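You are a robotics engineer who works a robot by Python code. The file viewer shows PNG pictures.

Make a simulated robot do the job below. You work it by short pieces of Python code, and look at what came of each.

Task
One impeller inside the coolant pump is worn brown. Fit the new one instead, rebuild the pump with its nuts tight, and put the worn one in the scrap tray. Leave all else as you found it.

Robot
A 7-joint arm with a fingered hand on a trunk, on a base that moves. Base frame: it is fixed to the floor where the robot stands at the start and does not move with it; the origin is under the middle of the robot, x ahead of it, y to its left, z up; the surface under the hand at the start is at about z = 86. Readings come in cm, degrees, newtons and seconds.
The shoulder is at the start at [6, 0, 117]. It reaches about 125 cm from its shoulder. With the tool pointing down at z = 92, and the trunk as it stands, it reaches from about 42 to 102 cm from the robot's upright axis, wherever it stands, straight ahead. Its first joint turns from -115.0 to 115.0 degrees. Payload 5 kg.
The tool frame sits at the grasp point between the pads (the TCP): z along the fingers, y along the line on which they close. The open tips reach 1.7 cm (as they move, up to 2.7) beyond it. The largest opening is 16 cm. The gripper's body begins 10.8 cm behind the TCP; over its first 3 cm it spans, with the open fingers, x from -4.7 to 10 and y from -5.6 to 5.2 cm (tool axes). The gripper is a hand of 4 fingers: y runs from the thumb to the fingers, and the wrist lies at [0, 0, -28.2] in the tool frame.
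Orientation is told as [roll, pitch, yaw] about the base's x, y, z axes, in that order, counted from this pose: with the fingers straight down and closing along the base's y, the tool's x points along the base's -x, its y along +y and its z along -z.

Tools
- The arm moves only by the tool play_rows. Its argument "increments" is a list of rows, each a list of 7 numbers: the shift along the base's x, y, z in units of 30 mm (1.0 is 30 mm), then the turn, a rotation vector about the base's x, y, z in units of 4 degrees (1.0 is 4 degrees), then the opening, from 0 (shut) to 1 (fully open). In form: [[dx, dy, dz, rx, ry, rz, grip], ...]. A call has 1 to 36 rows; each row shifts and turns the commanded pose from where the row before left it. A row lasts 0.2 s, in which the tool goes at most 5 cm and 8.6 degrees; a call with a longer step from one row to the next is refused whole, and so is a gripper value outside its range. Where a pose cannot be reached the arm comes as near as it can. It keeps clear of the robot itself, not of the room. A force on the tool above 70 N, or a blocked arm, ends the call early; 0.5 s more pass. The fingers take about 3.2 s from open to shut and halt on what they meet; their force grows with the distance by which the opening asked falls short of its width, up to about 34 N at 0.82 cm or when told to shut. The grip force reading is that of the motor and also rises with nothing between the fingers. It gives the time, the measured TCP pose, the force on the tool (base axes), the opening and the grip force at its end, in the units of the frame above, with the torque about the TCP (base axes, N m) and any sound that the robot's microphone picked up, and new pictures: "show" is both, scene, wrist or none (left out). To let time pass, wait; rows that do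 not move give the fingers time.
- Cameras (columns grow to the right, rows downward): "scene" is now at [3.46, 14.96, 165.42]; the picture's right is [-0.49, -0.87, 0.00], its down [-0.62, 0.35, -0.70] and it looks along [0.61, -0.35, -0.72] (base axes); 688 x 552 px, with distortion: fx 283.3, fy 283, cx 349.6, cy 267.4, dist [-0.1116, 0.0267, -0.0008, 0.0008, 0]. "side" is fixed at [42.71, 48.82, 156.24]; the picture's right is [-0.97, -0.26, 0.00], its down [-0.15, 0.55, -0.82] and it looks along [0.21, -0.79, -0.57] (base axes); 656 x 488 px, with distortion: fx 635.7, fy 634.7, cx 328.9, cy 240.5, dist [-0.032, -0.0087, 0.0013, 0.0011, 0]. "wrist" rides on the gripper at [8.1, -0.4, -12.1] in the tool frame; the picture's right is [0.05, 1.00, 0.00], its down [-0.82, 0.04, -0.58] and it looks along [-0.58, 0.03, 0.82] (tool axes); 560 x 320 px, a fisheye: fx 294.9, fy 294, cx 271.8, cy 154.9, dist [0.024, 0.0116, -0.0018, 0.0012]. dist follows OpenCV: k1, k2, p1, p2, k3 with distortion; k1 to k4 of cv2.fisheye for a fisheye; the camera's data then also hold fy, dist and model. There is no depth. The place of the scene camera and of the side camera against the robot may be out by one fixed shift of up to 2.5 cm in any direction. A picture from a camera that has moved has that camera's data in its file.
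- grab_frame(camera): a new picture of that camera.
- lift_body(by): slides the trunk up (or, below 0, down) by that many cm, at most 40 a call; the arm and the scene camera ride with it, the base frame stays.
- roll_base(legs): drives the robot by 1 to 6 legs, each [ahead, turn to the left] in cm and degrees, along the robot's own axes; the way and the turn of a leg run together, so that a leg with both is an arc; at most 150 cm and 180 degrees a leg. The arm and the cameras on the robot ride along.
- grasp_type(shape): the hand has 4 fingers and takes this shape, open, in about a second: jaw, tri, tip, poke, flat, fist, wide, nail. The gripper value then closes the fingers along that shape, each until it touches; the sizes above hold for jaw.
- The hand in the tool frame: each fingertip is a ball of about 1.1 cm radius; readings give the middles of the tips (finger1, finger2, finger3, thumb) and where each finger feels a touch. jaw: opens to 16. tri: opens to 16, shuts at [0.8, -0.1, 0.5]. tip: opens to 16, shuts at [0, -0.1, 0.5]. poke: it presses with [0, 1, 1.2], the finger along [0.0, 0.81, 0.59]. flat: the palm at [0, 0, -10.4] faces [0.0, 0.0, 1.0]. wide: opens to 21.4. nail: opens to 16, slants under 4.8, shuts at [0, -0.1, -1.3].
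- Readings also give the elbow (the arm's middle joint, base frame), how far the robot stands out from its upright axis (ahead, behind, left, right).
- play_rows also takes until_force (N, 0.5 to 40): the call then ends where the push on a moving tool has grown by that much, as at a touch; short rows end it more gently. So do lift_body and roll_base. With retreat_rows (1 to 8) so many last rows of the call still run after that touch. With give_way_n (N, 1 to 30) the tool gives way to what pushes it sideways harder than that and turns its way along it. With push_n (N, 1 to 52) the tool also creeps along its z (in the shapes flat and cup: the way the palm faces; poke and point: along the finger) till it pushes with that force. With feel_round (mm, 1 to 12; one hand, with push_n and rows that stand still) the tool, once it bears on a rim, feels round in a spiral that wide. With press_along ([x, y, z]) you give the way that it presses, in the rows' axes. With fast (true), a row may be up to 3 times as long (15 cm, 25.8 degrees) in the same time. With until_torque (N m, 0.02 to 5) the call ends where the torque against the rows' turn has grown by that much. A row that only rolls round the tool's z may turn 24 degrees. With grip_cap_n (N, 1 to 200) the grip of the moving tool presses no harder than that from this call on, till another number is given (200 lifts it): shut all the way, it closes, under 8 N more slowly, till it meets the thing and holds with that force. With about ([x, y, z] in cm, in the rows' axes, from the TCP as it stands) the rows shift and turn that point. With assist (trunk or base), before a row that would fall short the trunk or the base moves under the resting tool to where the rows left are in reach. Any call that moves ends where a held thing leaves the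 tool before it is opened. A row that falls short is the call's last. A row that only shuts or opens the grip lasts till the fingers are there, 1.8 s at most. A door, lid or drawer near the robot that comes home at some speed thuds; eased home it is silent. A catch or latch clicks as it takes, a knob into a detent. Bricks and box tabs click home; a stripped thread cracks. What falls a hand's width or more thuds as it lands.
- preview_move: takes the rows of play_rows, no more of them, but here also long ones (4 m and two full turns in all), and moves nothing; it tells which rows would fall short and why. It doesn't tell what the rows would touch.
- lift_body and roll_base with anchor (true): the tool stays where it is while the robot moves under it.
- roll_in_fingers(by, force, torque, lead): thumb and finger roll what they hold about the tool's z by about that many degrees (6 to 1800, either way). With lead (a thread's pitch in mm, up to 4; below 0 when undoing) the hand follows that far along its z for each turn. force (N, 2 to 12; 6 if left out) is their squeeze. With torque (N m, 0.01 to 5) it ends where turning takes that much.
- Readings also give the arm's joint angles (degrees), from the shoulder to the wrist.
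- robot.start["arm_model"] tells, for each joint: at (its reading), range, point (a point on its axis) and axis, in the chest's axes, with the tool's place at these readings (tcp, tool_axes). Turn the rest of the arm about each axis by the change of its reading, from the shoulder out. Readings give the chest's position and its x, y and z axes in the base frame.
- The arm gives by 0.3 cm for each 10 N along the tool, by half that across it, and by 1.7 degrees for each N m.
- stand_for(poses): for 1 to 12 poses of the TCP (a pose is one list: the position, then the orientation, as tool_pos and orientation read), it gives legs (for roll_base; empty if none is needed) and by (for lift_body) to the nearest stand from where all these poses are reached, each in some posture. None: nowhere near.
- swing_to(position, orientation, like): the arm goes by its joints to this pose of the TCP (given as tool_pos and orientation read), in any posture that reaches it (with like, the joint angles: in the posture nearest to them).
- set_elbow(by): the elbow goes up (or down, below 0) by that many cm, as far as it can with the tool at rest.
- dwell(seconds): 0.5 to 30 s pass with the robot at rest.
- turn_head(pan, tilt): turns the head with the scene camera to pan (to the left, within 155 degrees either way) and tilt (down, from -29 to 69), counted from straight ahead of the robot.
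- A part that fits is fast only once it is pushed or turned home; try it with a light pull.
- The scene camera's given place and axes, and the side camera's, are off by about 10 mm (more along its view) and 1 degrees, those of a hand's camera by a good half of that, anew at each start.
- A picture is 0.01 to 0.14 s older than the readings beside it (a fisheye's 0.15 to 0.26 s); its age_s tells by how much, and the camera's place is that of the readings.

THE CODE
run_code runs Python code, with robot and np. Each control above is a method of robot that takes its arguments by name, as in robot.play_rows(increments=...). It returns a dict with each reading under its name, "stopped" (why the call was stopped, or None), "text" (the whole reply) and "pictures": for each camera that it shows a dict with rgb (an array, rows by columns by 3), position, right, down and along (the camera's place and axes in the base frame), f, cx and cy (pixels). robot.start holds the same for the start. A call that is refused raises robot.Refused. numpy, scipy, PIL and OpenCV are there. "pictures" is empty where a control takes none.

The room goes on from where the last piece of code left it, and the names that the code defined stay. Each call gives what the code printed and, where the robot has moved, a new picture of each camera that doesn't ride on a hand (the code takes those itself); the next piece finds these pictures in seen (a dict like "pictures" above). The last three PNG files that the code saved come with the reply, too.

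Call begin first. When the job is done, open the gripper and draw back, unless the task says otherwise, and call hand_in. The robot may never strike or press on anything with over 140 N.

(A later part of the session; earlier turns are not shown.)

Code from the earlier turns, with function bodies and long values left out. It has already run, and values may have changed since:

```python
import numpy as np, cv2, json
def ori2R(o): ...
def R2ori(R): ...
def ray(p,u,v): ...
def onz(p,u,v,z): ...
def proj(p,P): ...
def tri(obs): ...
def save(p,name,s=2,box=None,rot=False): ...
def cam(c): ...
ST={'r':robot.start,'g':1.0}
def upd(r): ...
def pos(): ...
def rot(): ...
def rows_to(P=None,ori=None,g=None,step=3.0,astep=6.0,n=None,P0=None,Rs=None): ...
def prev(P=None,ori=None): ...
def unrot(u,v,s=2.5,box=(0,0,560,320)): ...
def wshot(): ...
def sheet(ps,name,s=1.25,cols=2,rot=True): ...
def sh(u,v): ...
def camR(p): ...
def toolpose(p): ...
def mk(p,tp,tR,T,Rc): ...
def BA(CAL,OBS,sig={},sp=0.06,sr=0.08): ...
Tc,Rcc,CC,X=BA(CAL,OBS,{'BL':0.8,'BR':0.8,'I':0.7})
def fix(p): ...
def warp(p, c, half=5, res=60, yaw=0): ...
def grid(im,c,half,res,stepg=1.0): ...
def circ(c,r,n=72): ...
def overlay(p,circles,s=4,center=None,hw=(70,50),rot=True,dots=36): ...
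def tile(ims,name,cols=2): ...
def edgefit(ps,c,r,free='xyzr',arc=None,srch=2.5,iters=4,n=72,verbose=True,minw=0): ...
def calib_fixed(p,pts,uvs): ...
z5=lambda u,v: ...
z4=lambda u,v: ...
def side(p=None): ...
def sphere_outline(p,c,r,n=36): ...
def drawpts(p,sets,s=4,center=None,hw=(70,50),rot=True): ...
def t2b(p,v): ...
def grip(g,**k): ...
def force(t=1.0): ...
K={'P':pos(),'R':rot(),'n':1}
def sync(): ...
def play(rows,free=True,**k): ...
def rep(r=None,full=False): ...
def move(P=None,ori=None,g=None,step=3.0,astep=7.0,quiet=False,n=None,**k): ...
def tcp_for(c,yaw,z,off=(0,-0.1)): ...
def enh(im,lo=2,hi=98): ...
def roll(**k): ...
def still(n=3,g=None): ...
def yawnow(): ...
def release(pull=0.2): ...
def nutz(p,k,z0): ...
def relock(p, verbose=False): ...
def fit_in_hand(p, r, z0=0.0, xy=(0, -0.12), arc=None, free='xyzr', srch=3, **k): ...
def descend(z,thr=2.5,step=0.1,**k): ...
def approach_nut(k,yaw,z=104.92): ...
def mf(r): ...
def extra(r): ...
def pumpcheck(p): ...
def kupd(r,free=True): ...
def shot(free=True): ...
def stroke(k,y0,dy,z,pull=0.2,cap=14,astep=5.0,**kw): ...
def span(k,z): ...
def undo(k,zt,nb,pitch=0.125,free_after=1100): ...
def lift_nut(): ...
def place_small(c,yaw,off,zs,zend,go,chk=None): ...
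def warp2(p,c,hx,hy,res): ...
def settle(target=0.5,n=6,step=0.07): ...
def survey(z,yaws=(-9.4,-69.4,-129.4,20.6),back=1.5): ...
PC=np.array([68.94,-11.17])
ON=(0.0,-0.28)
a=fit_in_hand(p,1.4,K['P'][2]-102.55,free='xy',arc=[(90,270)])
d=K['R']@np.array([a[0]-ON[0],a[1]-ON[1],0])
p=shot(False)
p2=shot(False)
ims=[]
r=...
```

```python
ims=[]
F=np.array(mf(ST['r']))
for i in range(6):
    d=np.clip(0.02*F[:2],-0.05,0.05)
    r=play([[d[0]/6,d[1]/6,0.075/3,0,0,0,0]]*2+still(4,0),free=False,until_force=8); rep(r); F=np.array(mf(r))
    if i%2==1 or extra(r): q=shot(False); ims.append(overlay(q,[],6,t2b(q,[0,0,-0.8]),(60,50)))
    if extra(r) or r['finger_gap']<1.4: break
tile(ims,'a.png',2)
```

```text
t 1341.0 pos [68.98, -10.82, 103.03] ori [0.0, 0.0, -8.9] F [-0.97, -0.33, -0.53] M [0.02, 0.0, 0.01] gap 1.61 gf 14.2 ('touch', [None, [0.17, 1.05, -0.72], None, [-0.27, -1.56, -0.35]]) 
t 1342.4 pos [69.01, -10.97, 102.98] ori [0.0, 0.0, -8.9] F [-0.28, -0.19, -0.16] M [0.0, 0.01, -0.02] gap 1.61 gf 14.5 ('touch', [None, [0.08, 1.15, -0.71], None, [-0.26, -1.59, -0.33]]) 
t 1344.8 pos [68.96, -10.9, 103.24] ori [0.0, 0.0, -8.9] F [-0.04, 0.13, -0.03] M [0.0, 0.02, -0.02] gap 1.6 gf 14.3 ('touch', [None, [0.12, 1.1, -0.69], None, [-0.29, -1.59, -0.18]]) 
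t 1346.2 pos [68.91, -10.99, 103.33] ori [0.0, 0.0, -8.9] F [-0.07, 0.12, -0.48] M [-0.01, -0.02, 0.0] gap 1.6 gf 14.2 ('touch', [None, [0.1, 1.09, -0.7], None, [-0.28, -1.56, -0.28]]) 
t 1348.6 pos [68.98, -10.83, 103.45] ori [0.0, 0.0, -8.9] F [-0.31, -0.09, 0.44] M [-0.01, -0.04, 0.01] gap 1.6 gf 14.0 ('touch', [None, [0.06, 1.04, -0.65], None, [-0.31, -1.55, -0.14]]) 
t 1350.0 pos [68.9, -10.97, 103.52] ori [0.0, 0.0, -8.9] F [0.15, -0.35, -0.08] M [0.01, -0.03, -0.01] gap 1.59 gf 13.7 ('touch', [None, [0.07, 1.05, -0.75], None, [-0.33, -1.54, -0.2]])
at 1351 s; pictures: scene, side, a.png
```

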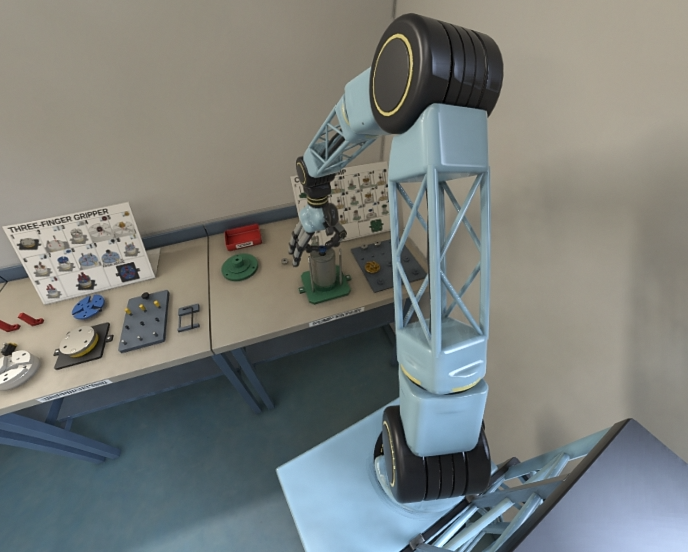

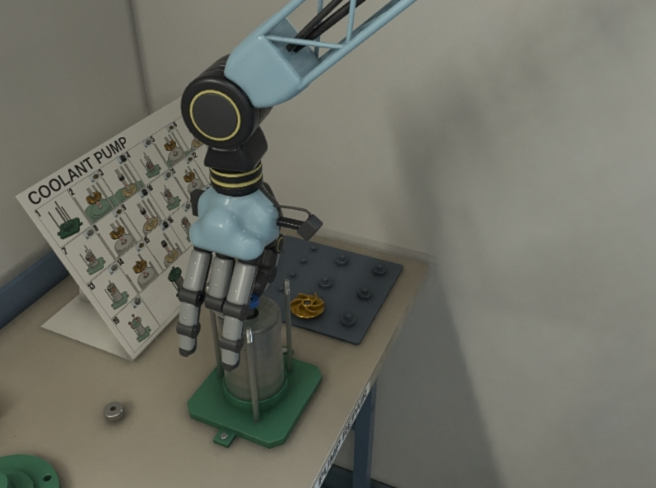

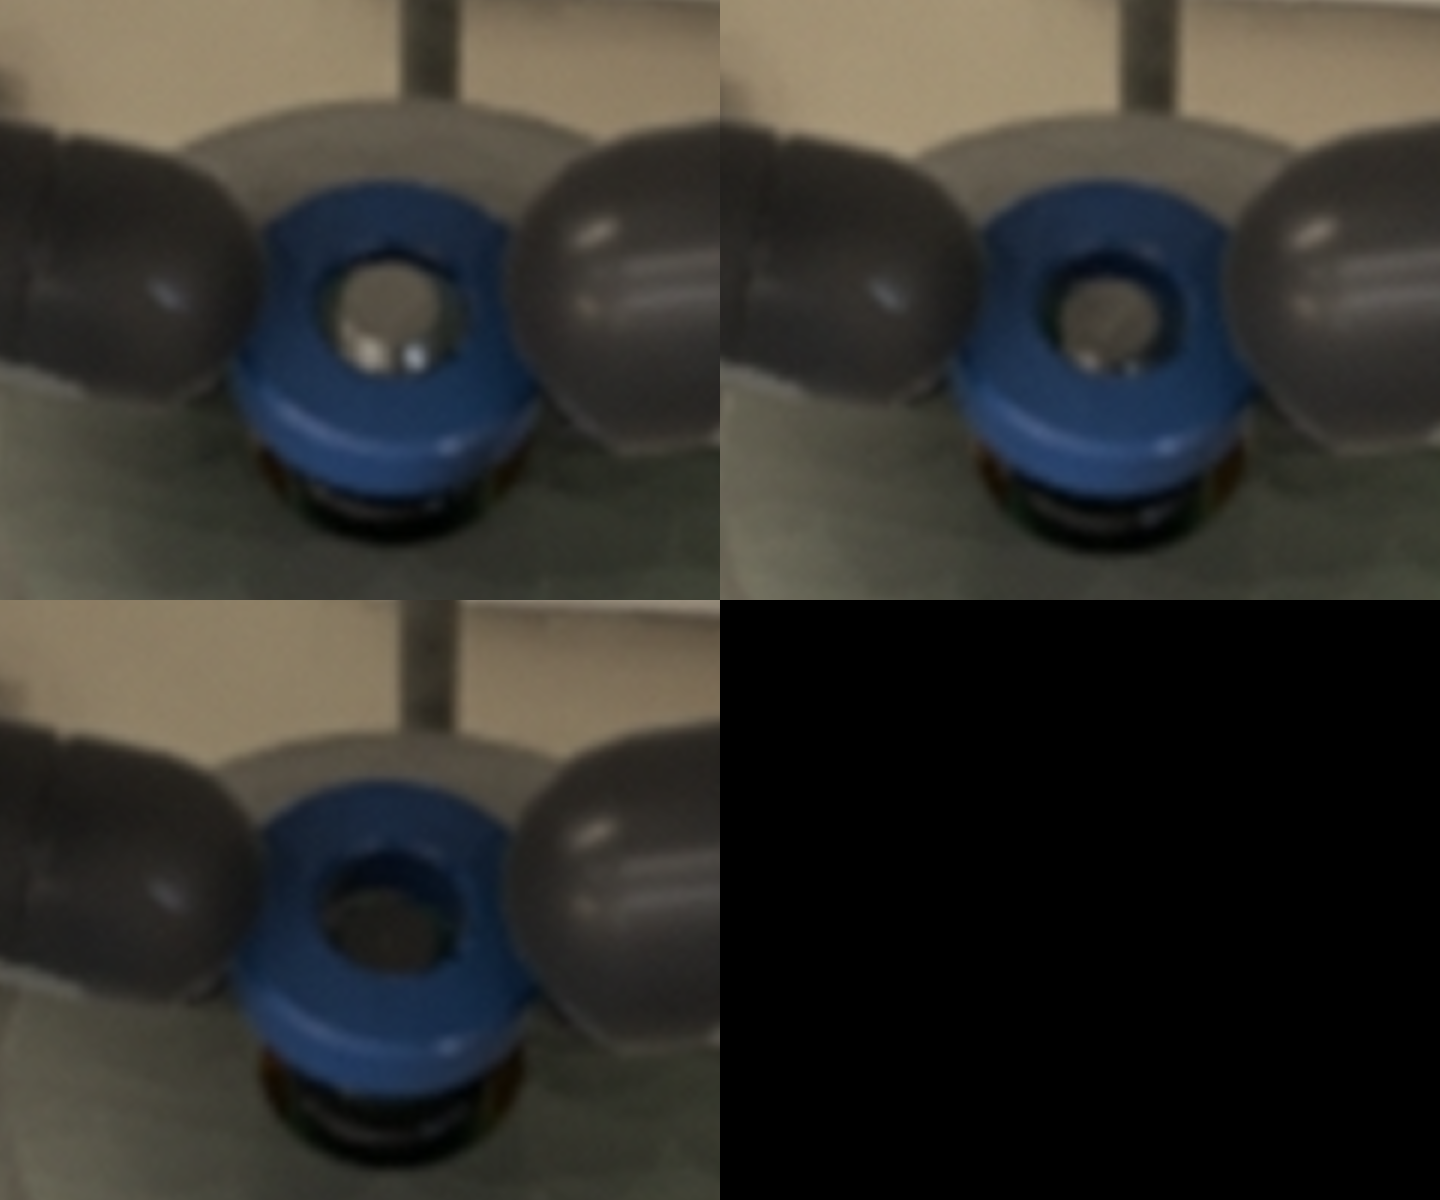

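```python
sync()
r=move(K['P']+[0,0,1.5],None,step=0.3,quiet=True); rep(r)
r=move(K['P']+[0,0,3.5],None,step=0.7); pr=shot()
r=move([62,-29,108.5],[0,0,20],step=1.2,astep=2.5)
r=move([62.5,-28,94],[0,0,30],step=1.2,astep=2.5); m1=shot()
r=move([63,-31,94],[0,0,-5],step=1,astep=3); m2=shot()
c=[60,-33,87.9]
tile([overlay(pr,[],6,t2b(pr,[0,0,0]),(60,60))]+[enh(grid(warp(q,c,9,40),c,9,40),1,80) for q in (m1,m2,CC[7])],'a.png')
```

```text
t 1352.5 pos [68.9, -11.02, 105.01] ori [0.0, 0.0, -8.9] F [-1.1, 0.3, -1.2] M [0.02, 0.01, -0.03] gap 1.59 gf 14.0 ('touch', [None, [0.09, 1.15, -0.66], None, [-0.38, -1.67, -0.16]]) 
t 1353.7 pos [68.95, -10.88, 108.65] ori [0.0, 0.0, -8.9] F [0.1, 0.4, 0.1] M [0.01, -0.01, -0.04] gap 1.59 gf 13.8 ('touch', [None, [0.0, 1.05, -0.67], None, [-0.25, -1.51, -0.17]]) 
t 1358.6 pos [61.91, -28.93, 108.65] ori [0.3, -0.1, 19.5] F [-0.3, -0.1, -0.6] M [-0.05, -0.01, -0.01] gap 1.58 gf 13.7 ('touch', [None, [0.11, 1.06, -0.86], None, [-0.3, -1.63, -0.18]]) 
t 1361.6 pos [62.44, -28.01, 94.08] ori [0.2, 0.2, 29.8] F [-1.3, -0.6, -0.5] M [0.03, 0.01, 0.01] gap 1.58 gf 14.1 ('touch', [None, [0.09, 1.12, -0.82], None, [-0.27, -1.61, -0.17]]) 
t 1365.5 pos [63.12, -31.12, 93.97] ori [0.1, 0.2, -5.2] F [-0.1, 0.4, -0.3] M [-0.01, 0.02, -0.03] gap 1.58 gf 14.2 ('touch', [None, [0.15, 1.09, -0.8], None, [-0.31, -1.59, -0.2]])
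at 1367 s; pictures: scene, side, a.png
```

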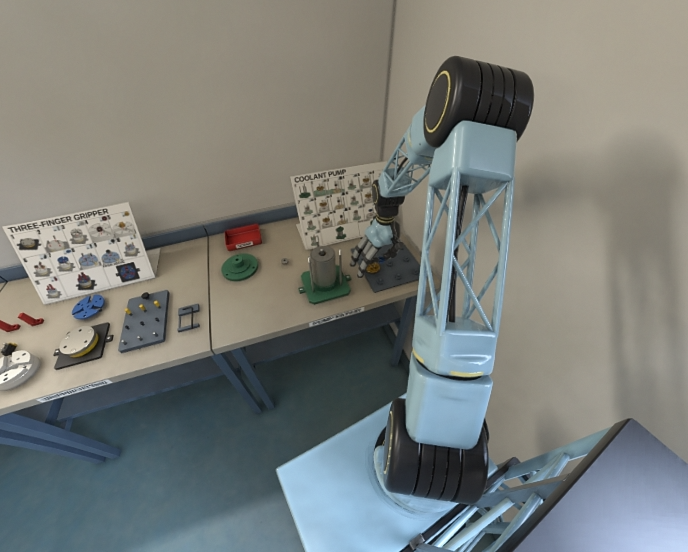

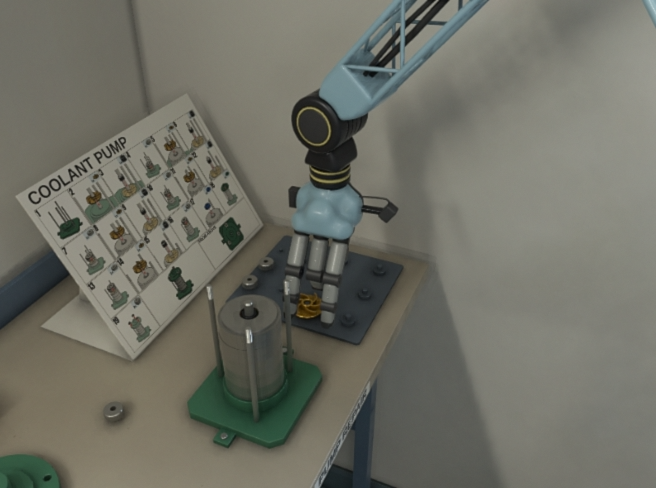

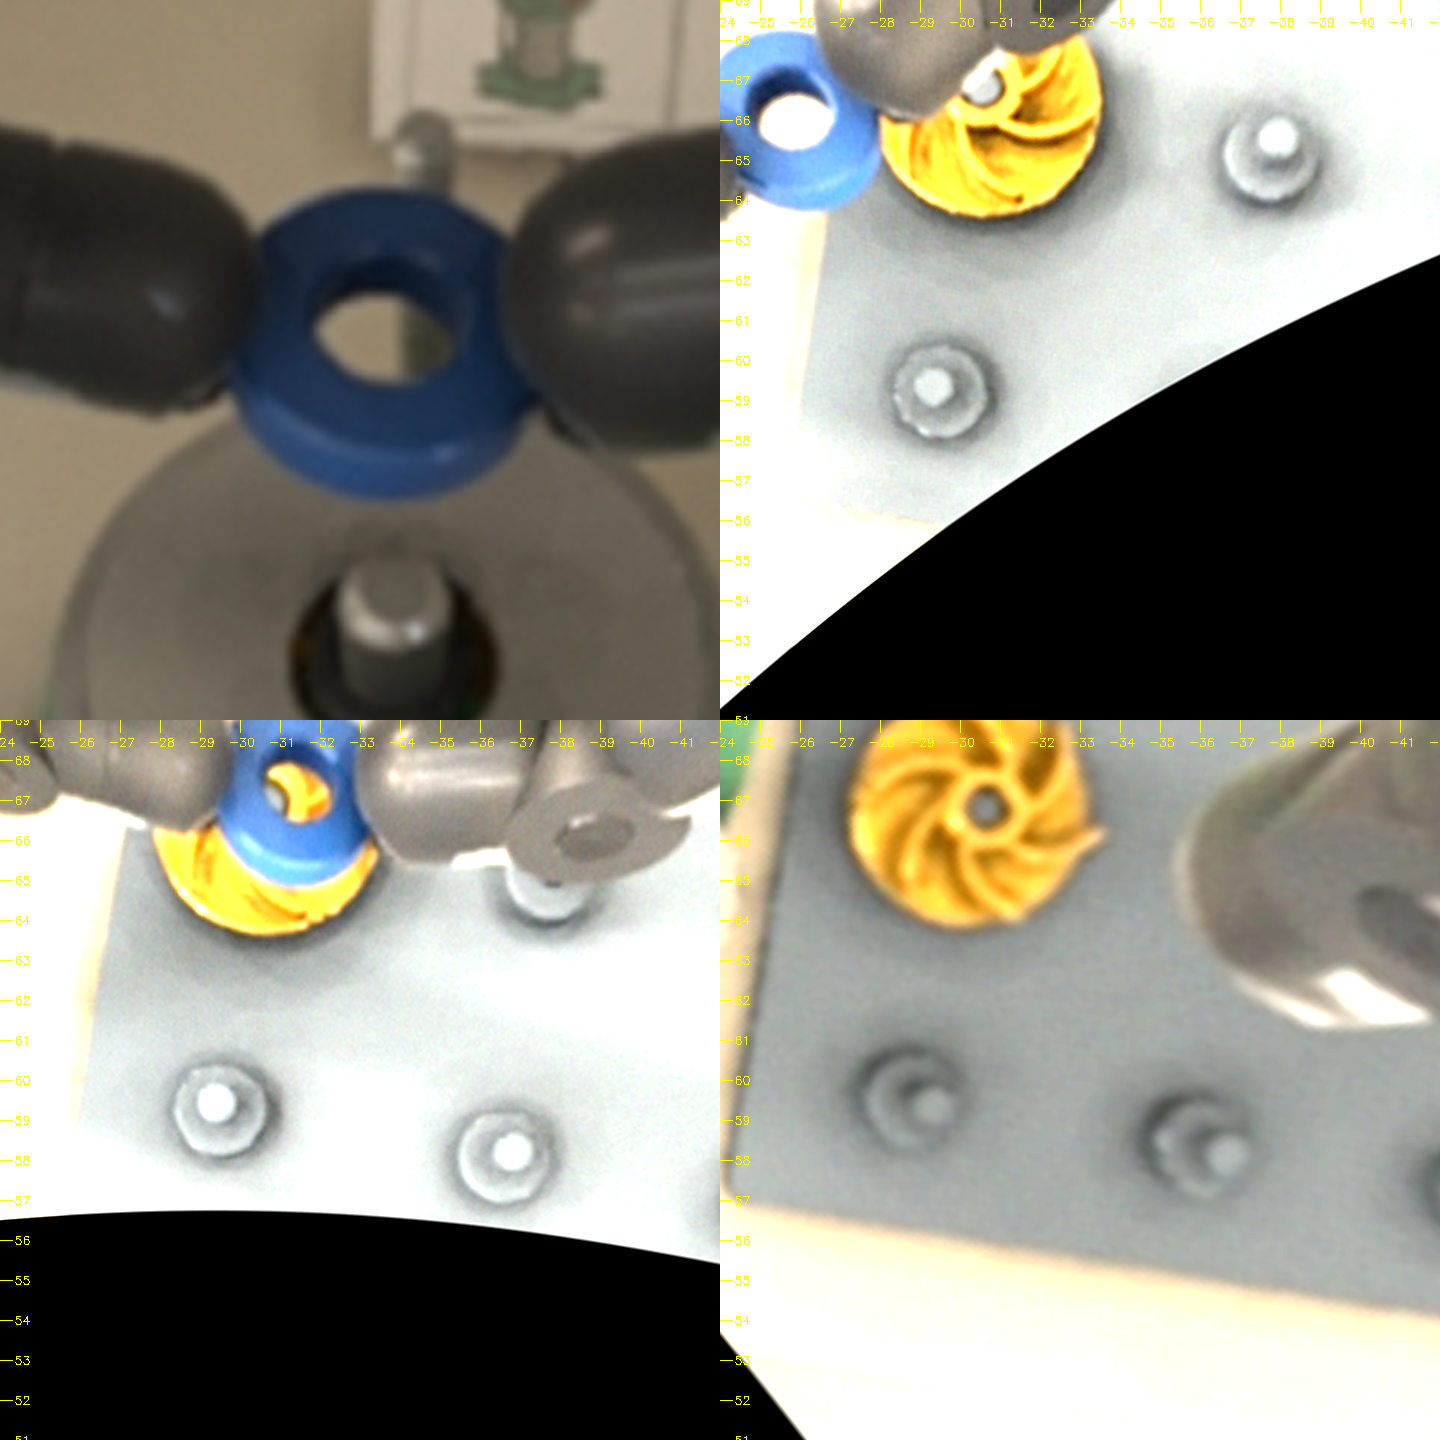

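```python
IP={1:np.array([66.80,-30.55]),2:np.array([65.6,-37.95]),4:np.array([59.38,-29.38]),5:np.array([58.2,-36.8])}
print(edgefit([m1,m2],[*IP[4],87.95],0.48,free='xyr',srch=2),edgefit([m1,m2,CC[7]],[*IP[4],87.05],1.15,free='xyzr',srch=2))
print(fit_in_hand(m2,0.66,-0.68,(0,-0.24),free='xy',arc=[(-70,70),(110,250)]))
off=(0.02,-0.24)
move(tcp_for(IP[4],35,92,off),[0,0,35],step=1,astep=3,quiet=True)
move(tcp_for(IP[4],35,89.5,off),[0,0,35],step=0.7,quiet=True)
move(tcp_for(IP[4],35,88.7,off),[0,0,35],step=0.5,quiet=True)
p=shot()
move(tcp_for(IP[4],35,88.5,off),[0,0,35],step=0.5,quiet=True)
r,F=descend(87.2,thr=2.2,step=0.08); print(ST['r']['fingertips'])
p2=shot(False)
tile([overlay(q,[([*IP[4],87.95],0.48)],6,t2b(q,[0,0,0]),(60,55)) for q in (p,p2)],'a.png')
```

```text
circle [ 59.405 -29.413  87.95    0.459] med 0.22 n 144
circle [ 59.387 -29.384  87.063   1.188] med 0.36 n 191
[ 59.4047821  -29.41310301  87.95         0.45864802] [ 59.38709998 -29.38409217  87.06330151   1.1876878 ]
[ 0.08063012 -0.22506752 -0.68        0.66      ]
t 1376.4 pos [59.32, -29.18, 87.75] ori [0.0, -0.1, 35.0] F [-0.9, -0.8, 0.6] M [0.01, 0.0, 0.02] gap 1.59 gf 13.9 ('touch', [None, [0.05, 1.08, -0.77], None, [-0.44, -1.6, -0.2]]) stopped in row 13: the force on the tool changed by as much as was asked; the commanded pose now lies on the row's line, as far along as the tool got
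  at [59.32, -29.18, 87.75] F [-0.84 -0.37  0.56] touch [None, [0.06, 1.14, -0.81], None, [-0.4, -1.6, -0.29]]
[[3.0, 9.4, 0.49], [0.0, 1.81, -1.21], [-3.0, 9.52, 0.52], [0.01, -2.36, -1.43]]
at 1378 s; pictures: scene, side, a.png
```

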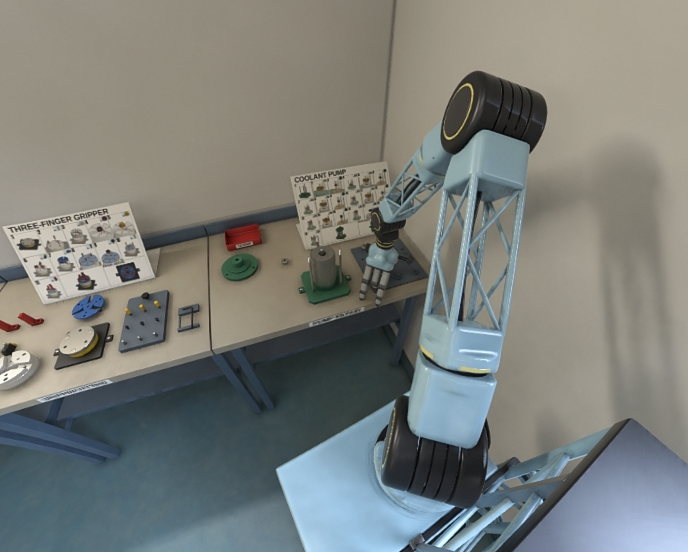

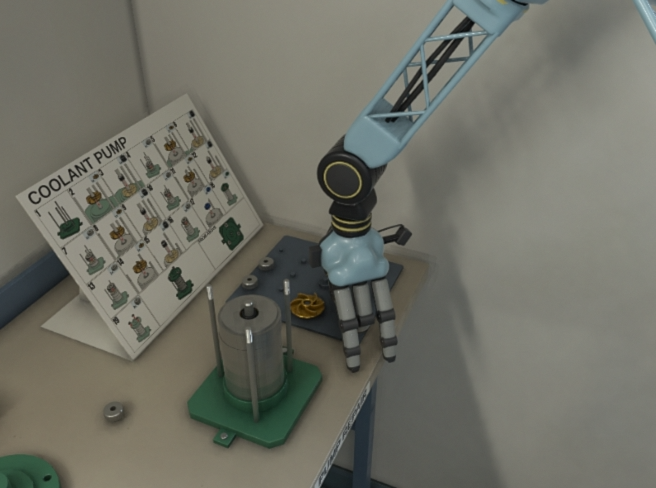

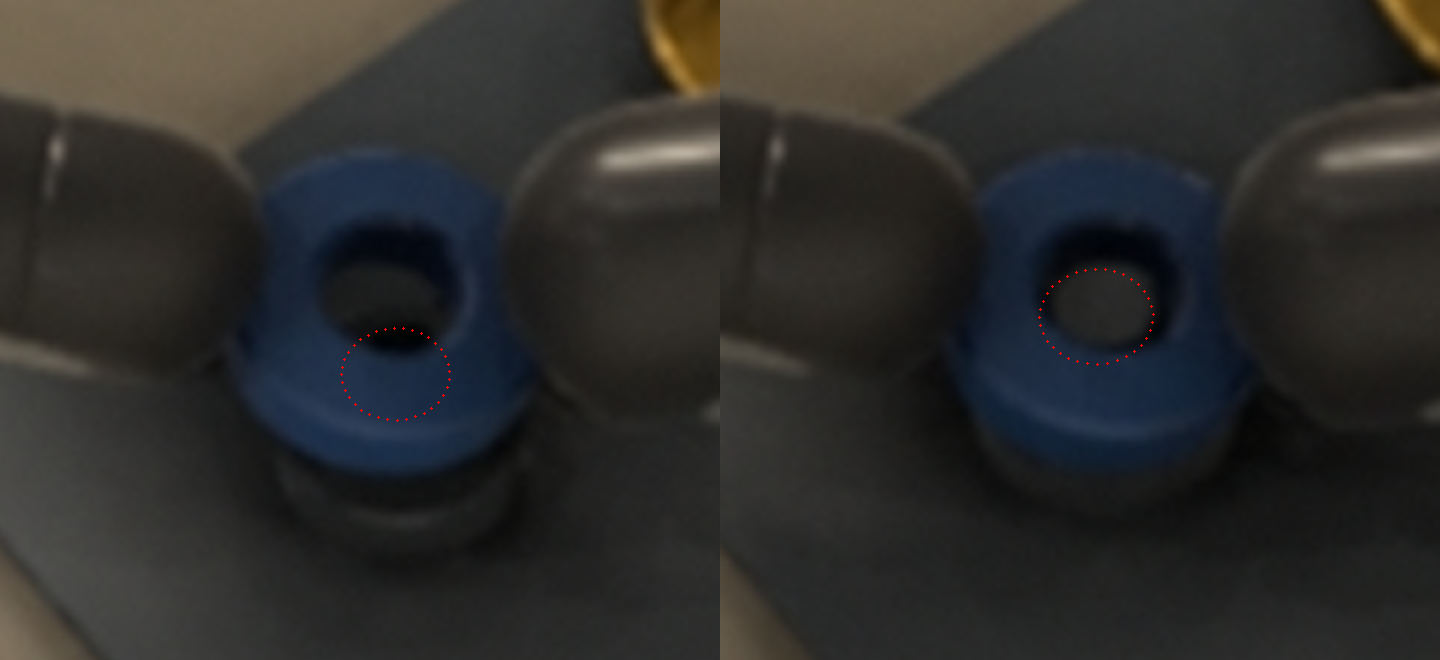

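```python
for i in range(5):
    r=play([[0,0,-0.1/3,0,0,0,0]]+still(4,0),free=False); rep(r)
    if mf(r)[2]>2.0: break
r=grip(3.7/16); rep(r)
sync(); move(K['P']+[0,0,3.5],None,step=0.7,quiet=True)
p=shot(); edgefit([p],[*IP[4],87.85],1.4,free='xy',arc=[(90,270)])
tile([overlay(p,[([*IP[4],87.85],1.4)],6,[*IP[4],88],(80,55))],'a.png')
move([60,-29,110],None,quiet=True)
upd(robot.grasp_type(shape='tip')); grip(10/16)
move([*(PC+[1,0]),110],[0,0,-9.4],quiet=True)
move([*(PC+[1.5,0]),107.5],[0,0,-9.4],quiet=True)
p=shot(); tile([overlay(p,[],5,[*PC,101.8],(120,70))],'b.png')
```

```text
t 1379.1 pos [59.32, -29.18, 87.75] ori [0.0, -0.1, 35.0] F [-0.31, -0.31, 0.7] M [0.0, -0.02, 0.0] gap 1.59 gf 13.9 ('touch', [None, [0.05, 1.09, -0.81], None, [-0.41, -1.6, -0.18]]) 
t 1380.2 pos [59.18, -29.18, 87.58] ori [-0.1, -0.1, 35.0] F [-0.06, -0.3, 3.71] M [-0.05, -0.03, -0.04] gap 1.66 gf 14.1 ('touch', [None, [-0.04, 1.15, -0.84], None, [-0.36, -1.48, -0.18]]) 
t 1382.8 pos [59.36, -29.17, 87.39] ori [0.0, -0.1, 35.0] F [-0.01, -0.1, -0.29] M [0.03, 0.01, 0.03] gap 3.77 gf 0.1  
circle [ 59.665 -29.188  87.85    1.4  ] med 0.1 n 72
at 1394 s; pictures: scene, side, a.png
```

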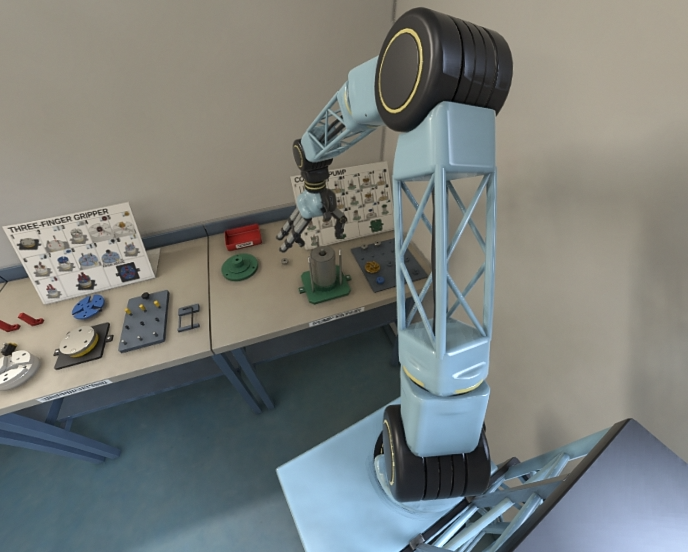

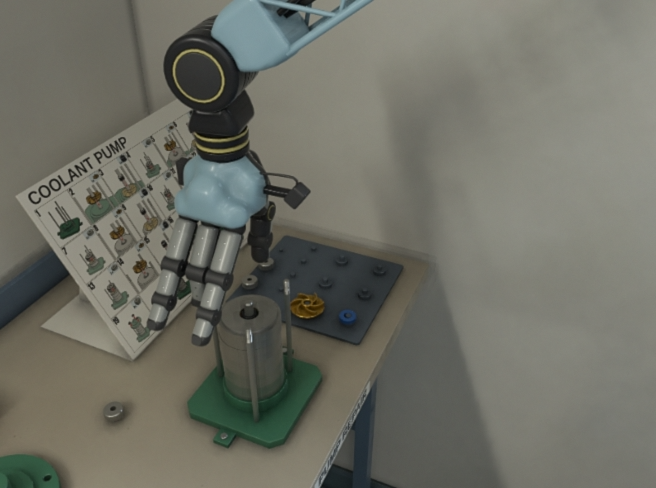

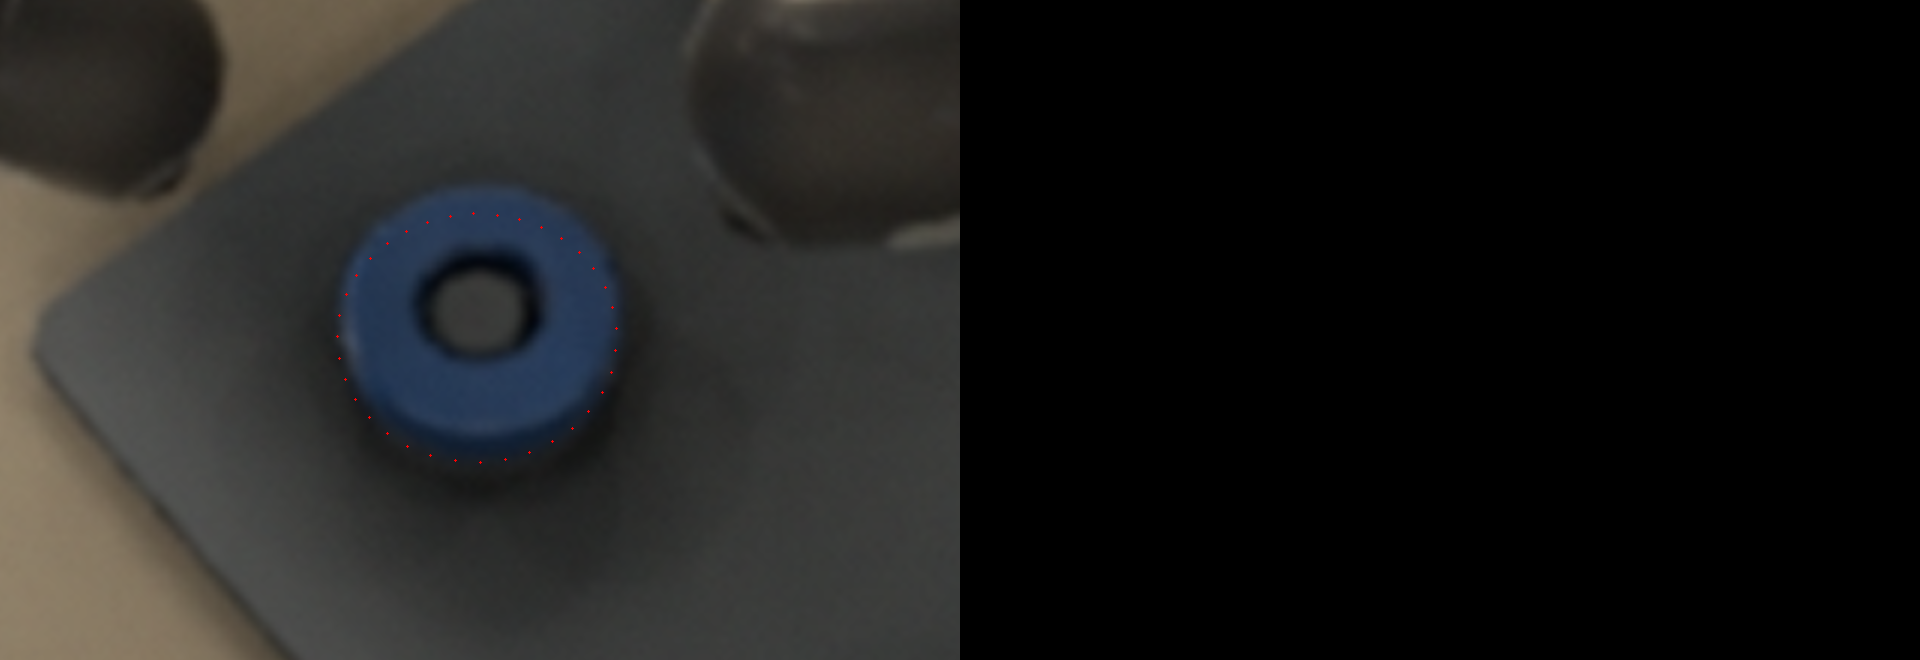

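View /workdir/runs/start0/b.png

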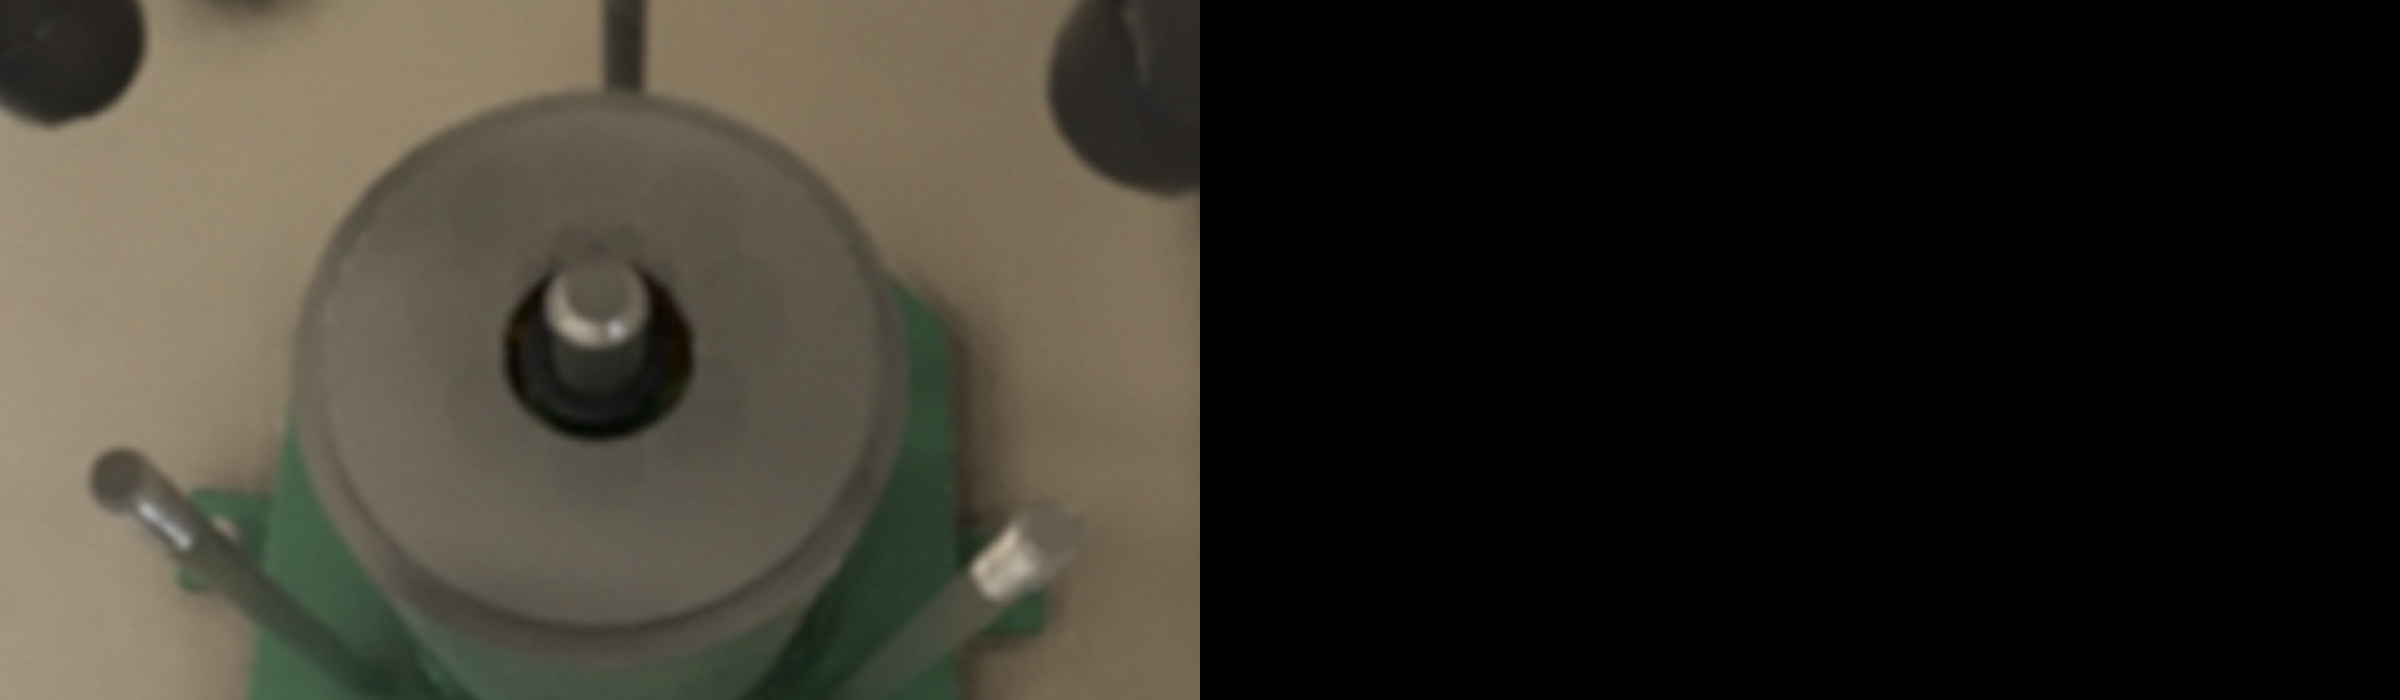

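```python
_tile=tile
def tile(ims,name,cols=2): _tile(ims,name,min(cols,len(ims)))
YH=-9.4; OH=(0,-0.12)
def lift_steps(dz,step=0.2,lim=8,show=True,comply=True):
    F=np.array(mf(ST['r'])); n=int(round(dz/step))
    for i in range(n):
        d=np.clip(0.015*F[:2],-0.05,0.05)*(np.abs(F[:2])>0.7) if comply else np.zeros(2)
        r=play([[d[0]/6,d[1]/6,step/6,0,0,0,ST['g']]]*2+still(3),free=False,until_force=lim); F=np.array(mf(r))
        if show: print('  ',r['tool_pos'],F,r['finger_gap'],r.get('touch',[0]*4)[1::2],extra(r))
        if extra(r): return False
    return True
def take_housing(ztop):
    # ztop: the height of the top face
    zg=ztop-0.55
    grip(9.7/16)
    move(tcp_for(PC,YH,107.3,OH),[0,0,YH],quiet=True)
    move(tcp_for(PC,YH,ztop+2.6,OH),[0,0,YH],step=0.5,quiet=True,until_force=5)
    p=shot(); x=edgefit([p],[*PC,ztop-0.1],3.684,free='xy',arc=[(-110,110)],srch=2.5)
    c=0.5*(x[:2]+PC)
    r=move(tcp_for(c,YH,zg+0.4,OH),[0,0,YH],step=0.4,quiet=True,until_force=4)
    if extra(r): return None
    r=move(tcp_for(c,YH,zg,OH),[0,0,YH],step=0.2,until_force=4)
    if extra(r): return None
    r=grip(0.0,grip_cap_n=16); rep(r); print(r['fingertips'])
    return shot(False)
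ph=take_housing(101.8)
ok=lift_steps(1.0)
p2=shot(False)
tile([overlay(q,[],4,t2b(q,[0,0,0]),(150,80)) for q in (ph,p2)],'a.png',1)
```

```text
circle [ 68.874 -11.168 101.7     3.684] med 0.12 n 71
t 1402.0 pos [69.03, -10.89, 101.1] ori [0.2, -0.1, -9.4] F [0.7, -0.2, 0.3] M [-0.03, 0.02, -0.05] gap 9.68 gf 0.0  
t 1404.3 pos [69.02, -10.89, 101.09] ori [0.4, -0.2, -9.5] F [0.1, 0.42, -0.1] M [-0.01, -0.02, 0.02] gap 7.72 gf 15.6 ('touch', [None, [0.13, 3.96, 0.63], None, [-0.15, -4.33, 0.45]]) 
[[2.94, 9.93, 0.4], [-0.03, 4.87, 0.56], [-2.97, 9.94, 0.28], [0.05, -5.37, 0.38]]
   [69.11, -10.93, 101.37] [-0.07  0.14 -2.05] 7.72 [[0.14, 3.95, 0.58], [-0.1, -4.38, 0.37]] 
   [69.0, -11.0, 101.62] [ 0.32 -0.29 -2.97] 7.72 [[0.12, 4.07, 0.65], [-0.12, -4.31, 0.33]] 
   [68.89, -11.04, 101.66] [ 0.29  0.14 -2.97] 7.72 [[0.09, 4.07, 0.61], [-0.13, -4.37, 0.39]] 
   [69.09, -11.09, 102.01] [ 0.43 -0.05 -2.89] 7.72 [[0.07, 4.12, 0.57], [0.02, -4.49, 0.44]] 
   [68.96, -11.0, 102.22] [-0.14  0.13 -2.87] 7.72 [[0.07, 3.93, 0.63], [-0.14, -4.4, 0.43]]
at 1412 s; pictures: scene, side, a.png
```

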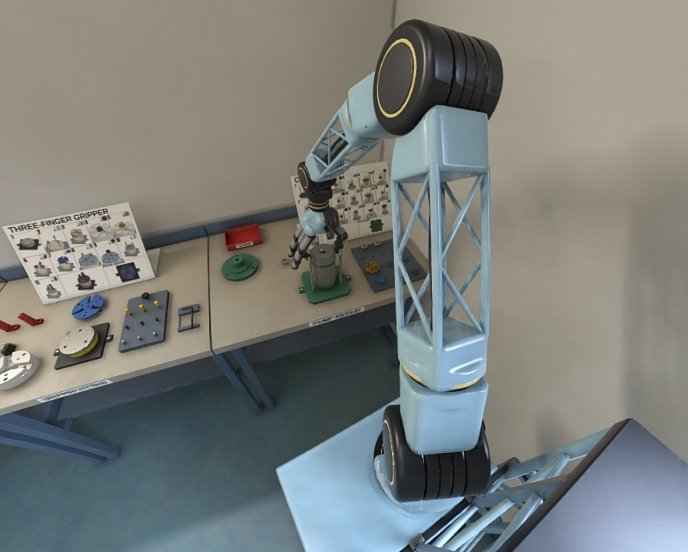

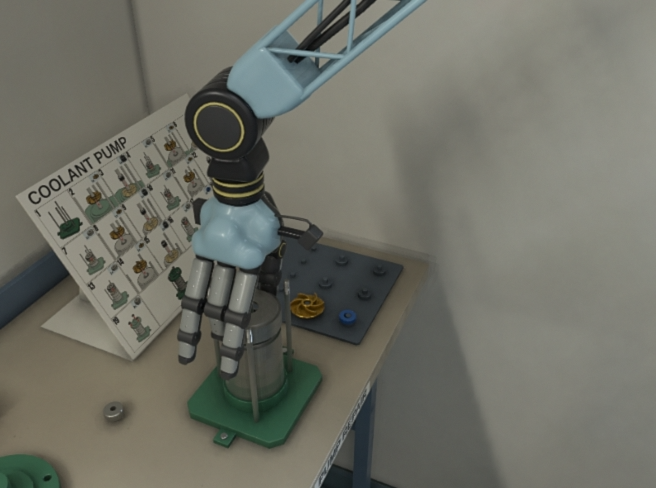

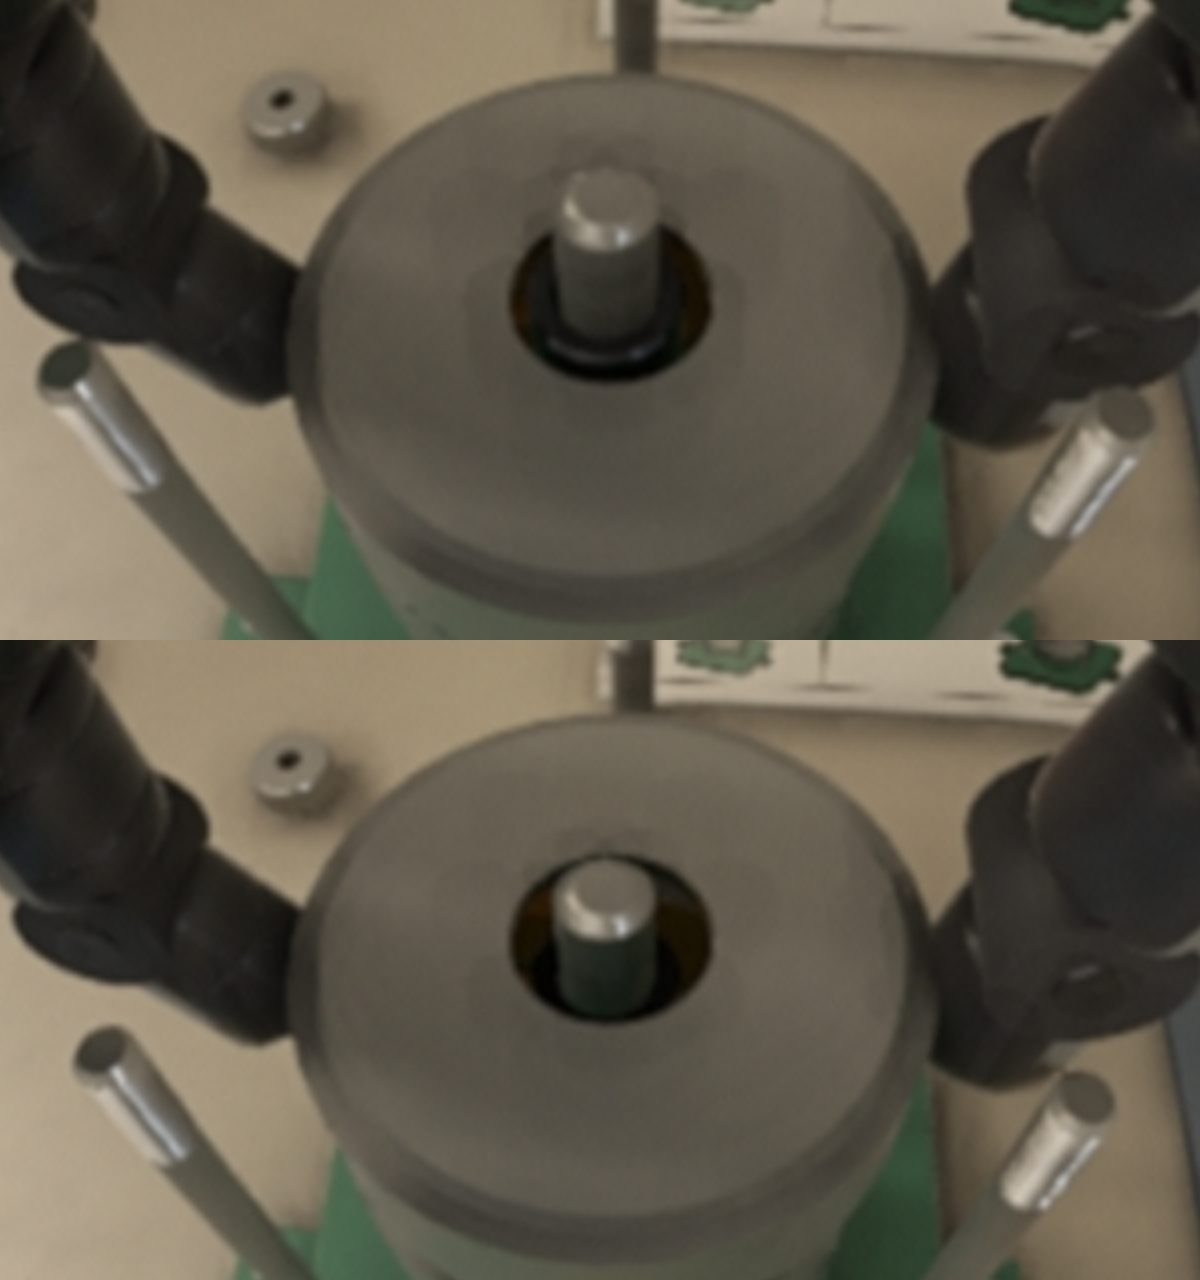

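```python
def carry_housing_out(spot,yaw=YH):
    sync()
    r=move([K['P'][0],K['P'][1],108.5],None,step=0.5,until_force=6,free=False,quiet=True)
    if extra(r): return False
    move([K['P'][0],K['P'][1],110],None,quiet=True)
    p=shot(); print('in hand',fit_in_hand(p,3.684,-0.6,free='xy',arc=[(-110,110)]).round(2))
    move([*spot,110],[0,0,yaw],step=2,astep=4,quiet=True)
    move([*spot,90],[0,0,yaw],step=1.5,quiet=True)
    r,F=descend(87.3,thr=3,step=0.15,free=False)
    settle(-0.5)
    P=pos().copy(); r=grip(9.7/16); rep(r); sync()
    move(K['P']+[0,0,4.5],None,step=0.8,quiet=True)
    p=shot(); x=edgefit([p],[*spot,88.7],3.684,free='xy',arc=[(-110,110)],srch=4)
    move([*spot,110],None,quiet=True)
    return P,x,p
HS={}
HS[5]=carry_housing_out(np.array([79.5,17.5]))
move([*(PC+[1.5,0]),110],[0,0,-9.4],quiet=True)
move([*(PC+[1.5,0]),107.5],[0,0,-9.4],quiet=True)
p=shot(); tile([overlay(HS[5][2],[],3,HS[5][1][:3],(120,70)),overlay(p,[],5,[*PC,100.8],(120,70))],'a.png',1)
```

```text
in hand [ 0.04 -0.19 -0.6   3.68]
t 1427.5 pos [79.65, 17.44, 88.17] ori [0.3, 0.1, -9.6] F [0.2, -0.4, -1.2] M [0.07, 0.03, -0.01] gap 7.71 gf 16.1 ('touch', [None, [0.07, 4.02, 0.61], None, [-0.09, -4.38, 0.4]]) stopped in row 15: the force on the tool changed by as much as was asked; the commanded pose now lies on the row's line, as far along as the tool got
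  at [79.65, 17.45, 88.18] F [-0.26 -0.34 -1.52] touch [None, [0.11, 4.08, 0.57], None, [-0.1, -4.43, 0.39]]
  settled [79.65, 17.45, 88.16] [-0.65, -0.26, 0.08]
t 1432.5 pos [79.55, 17.35, 87.86] ori [0.2, 0.1, -9.6] F [-0.34, -0.13, 0.34] M [0.01, -0.03, 0.02] gap 9.75 gf 0.1  
circle [79.454 17.26  88.7    3.684] med 0.19 n 66
at 1441 s; pictures: scene, side, a.png
```

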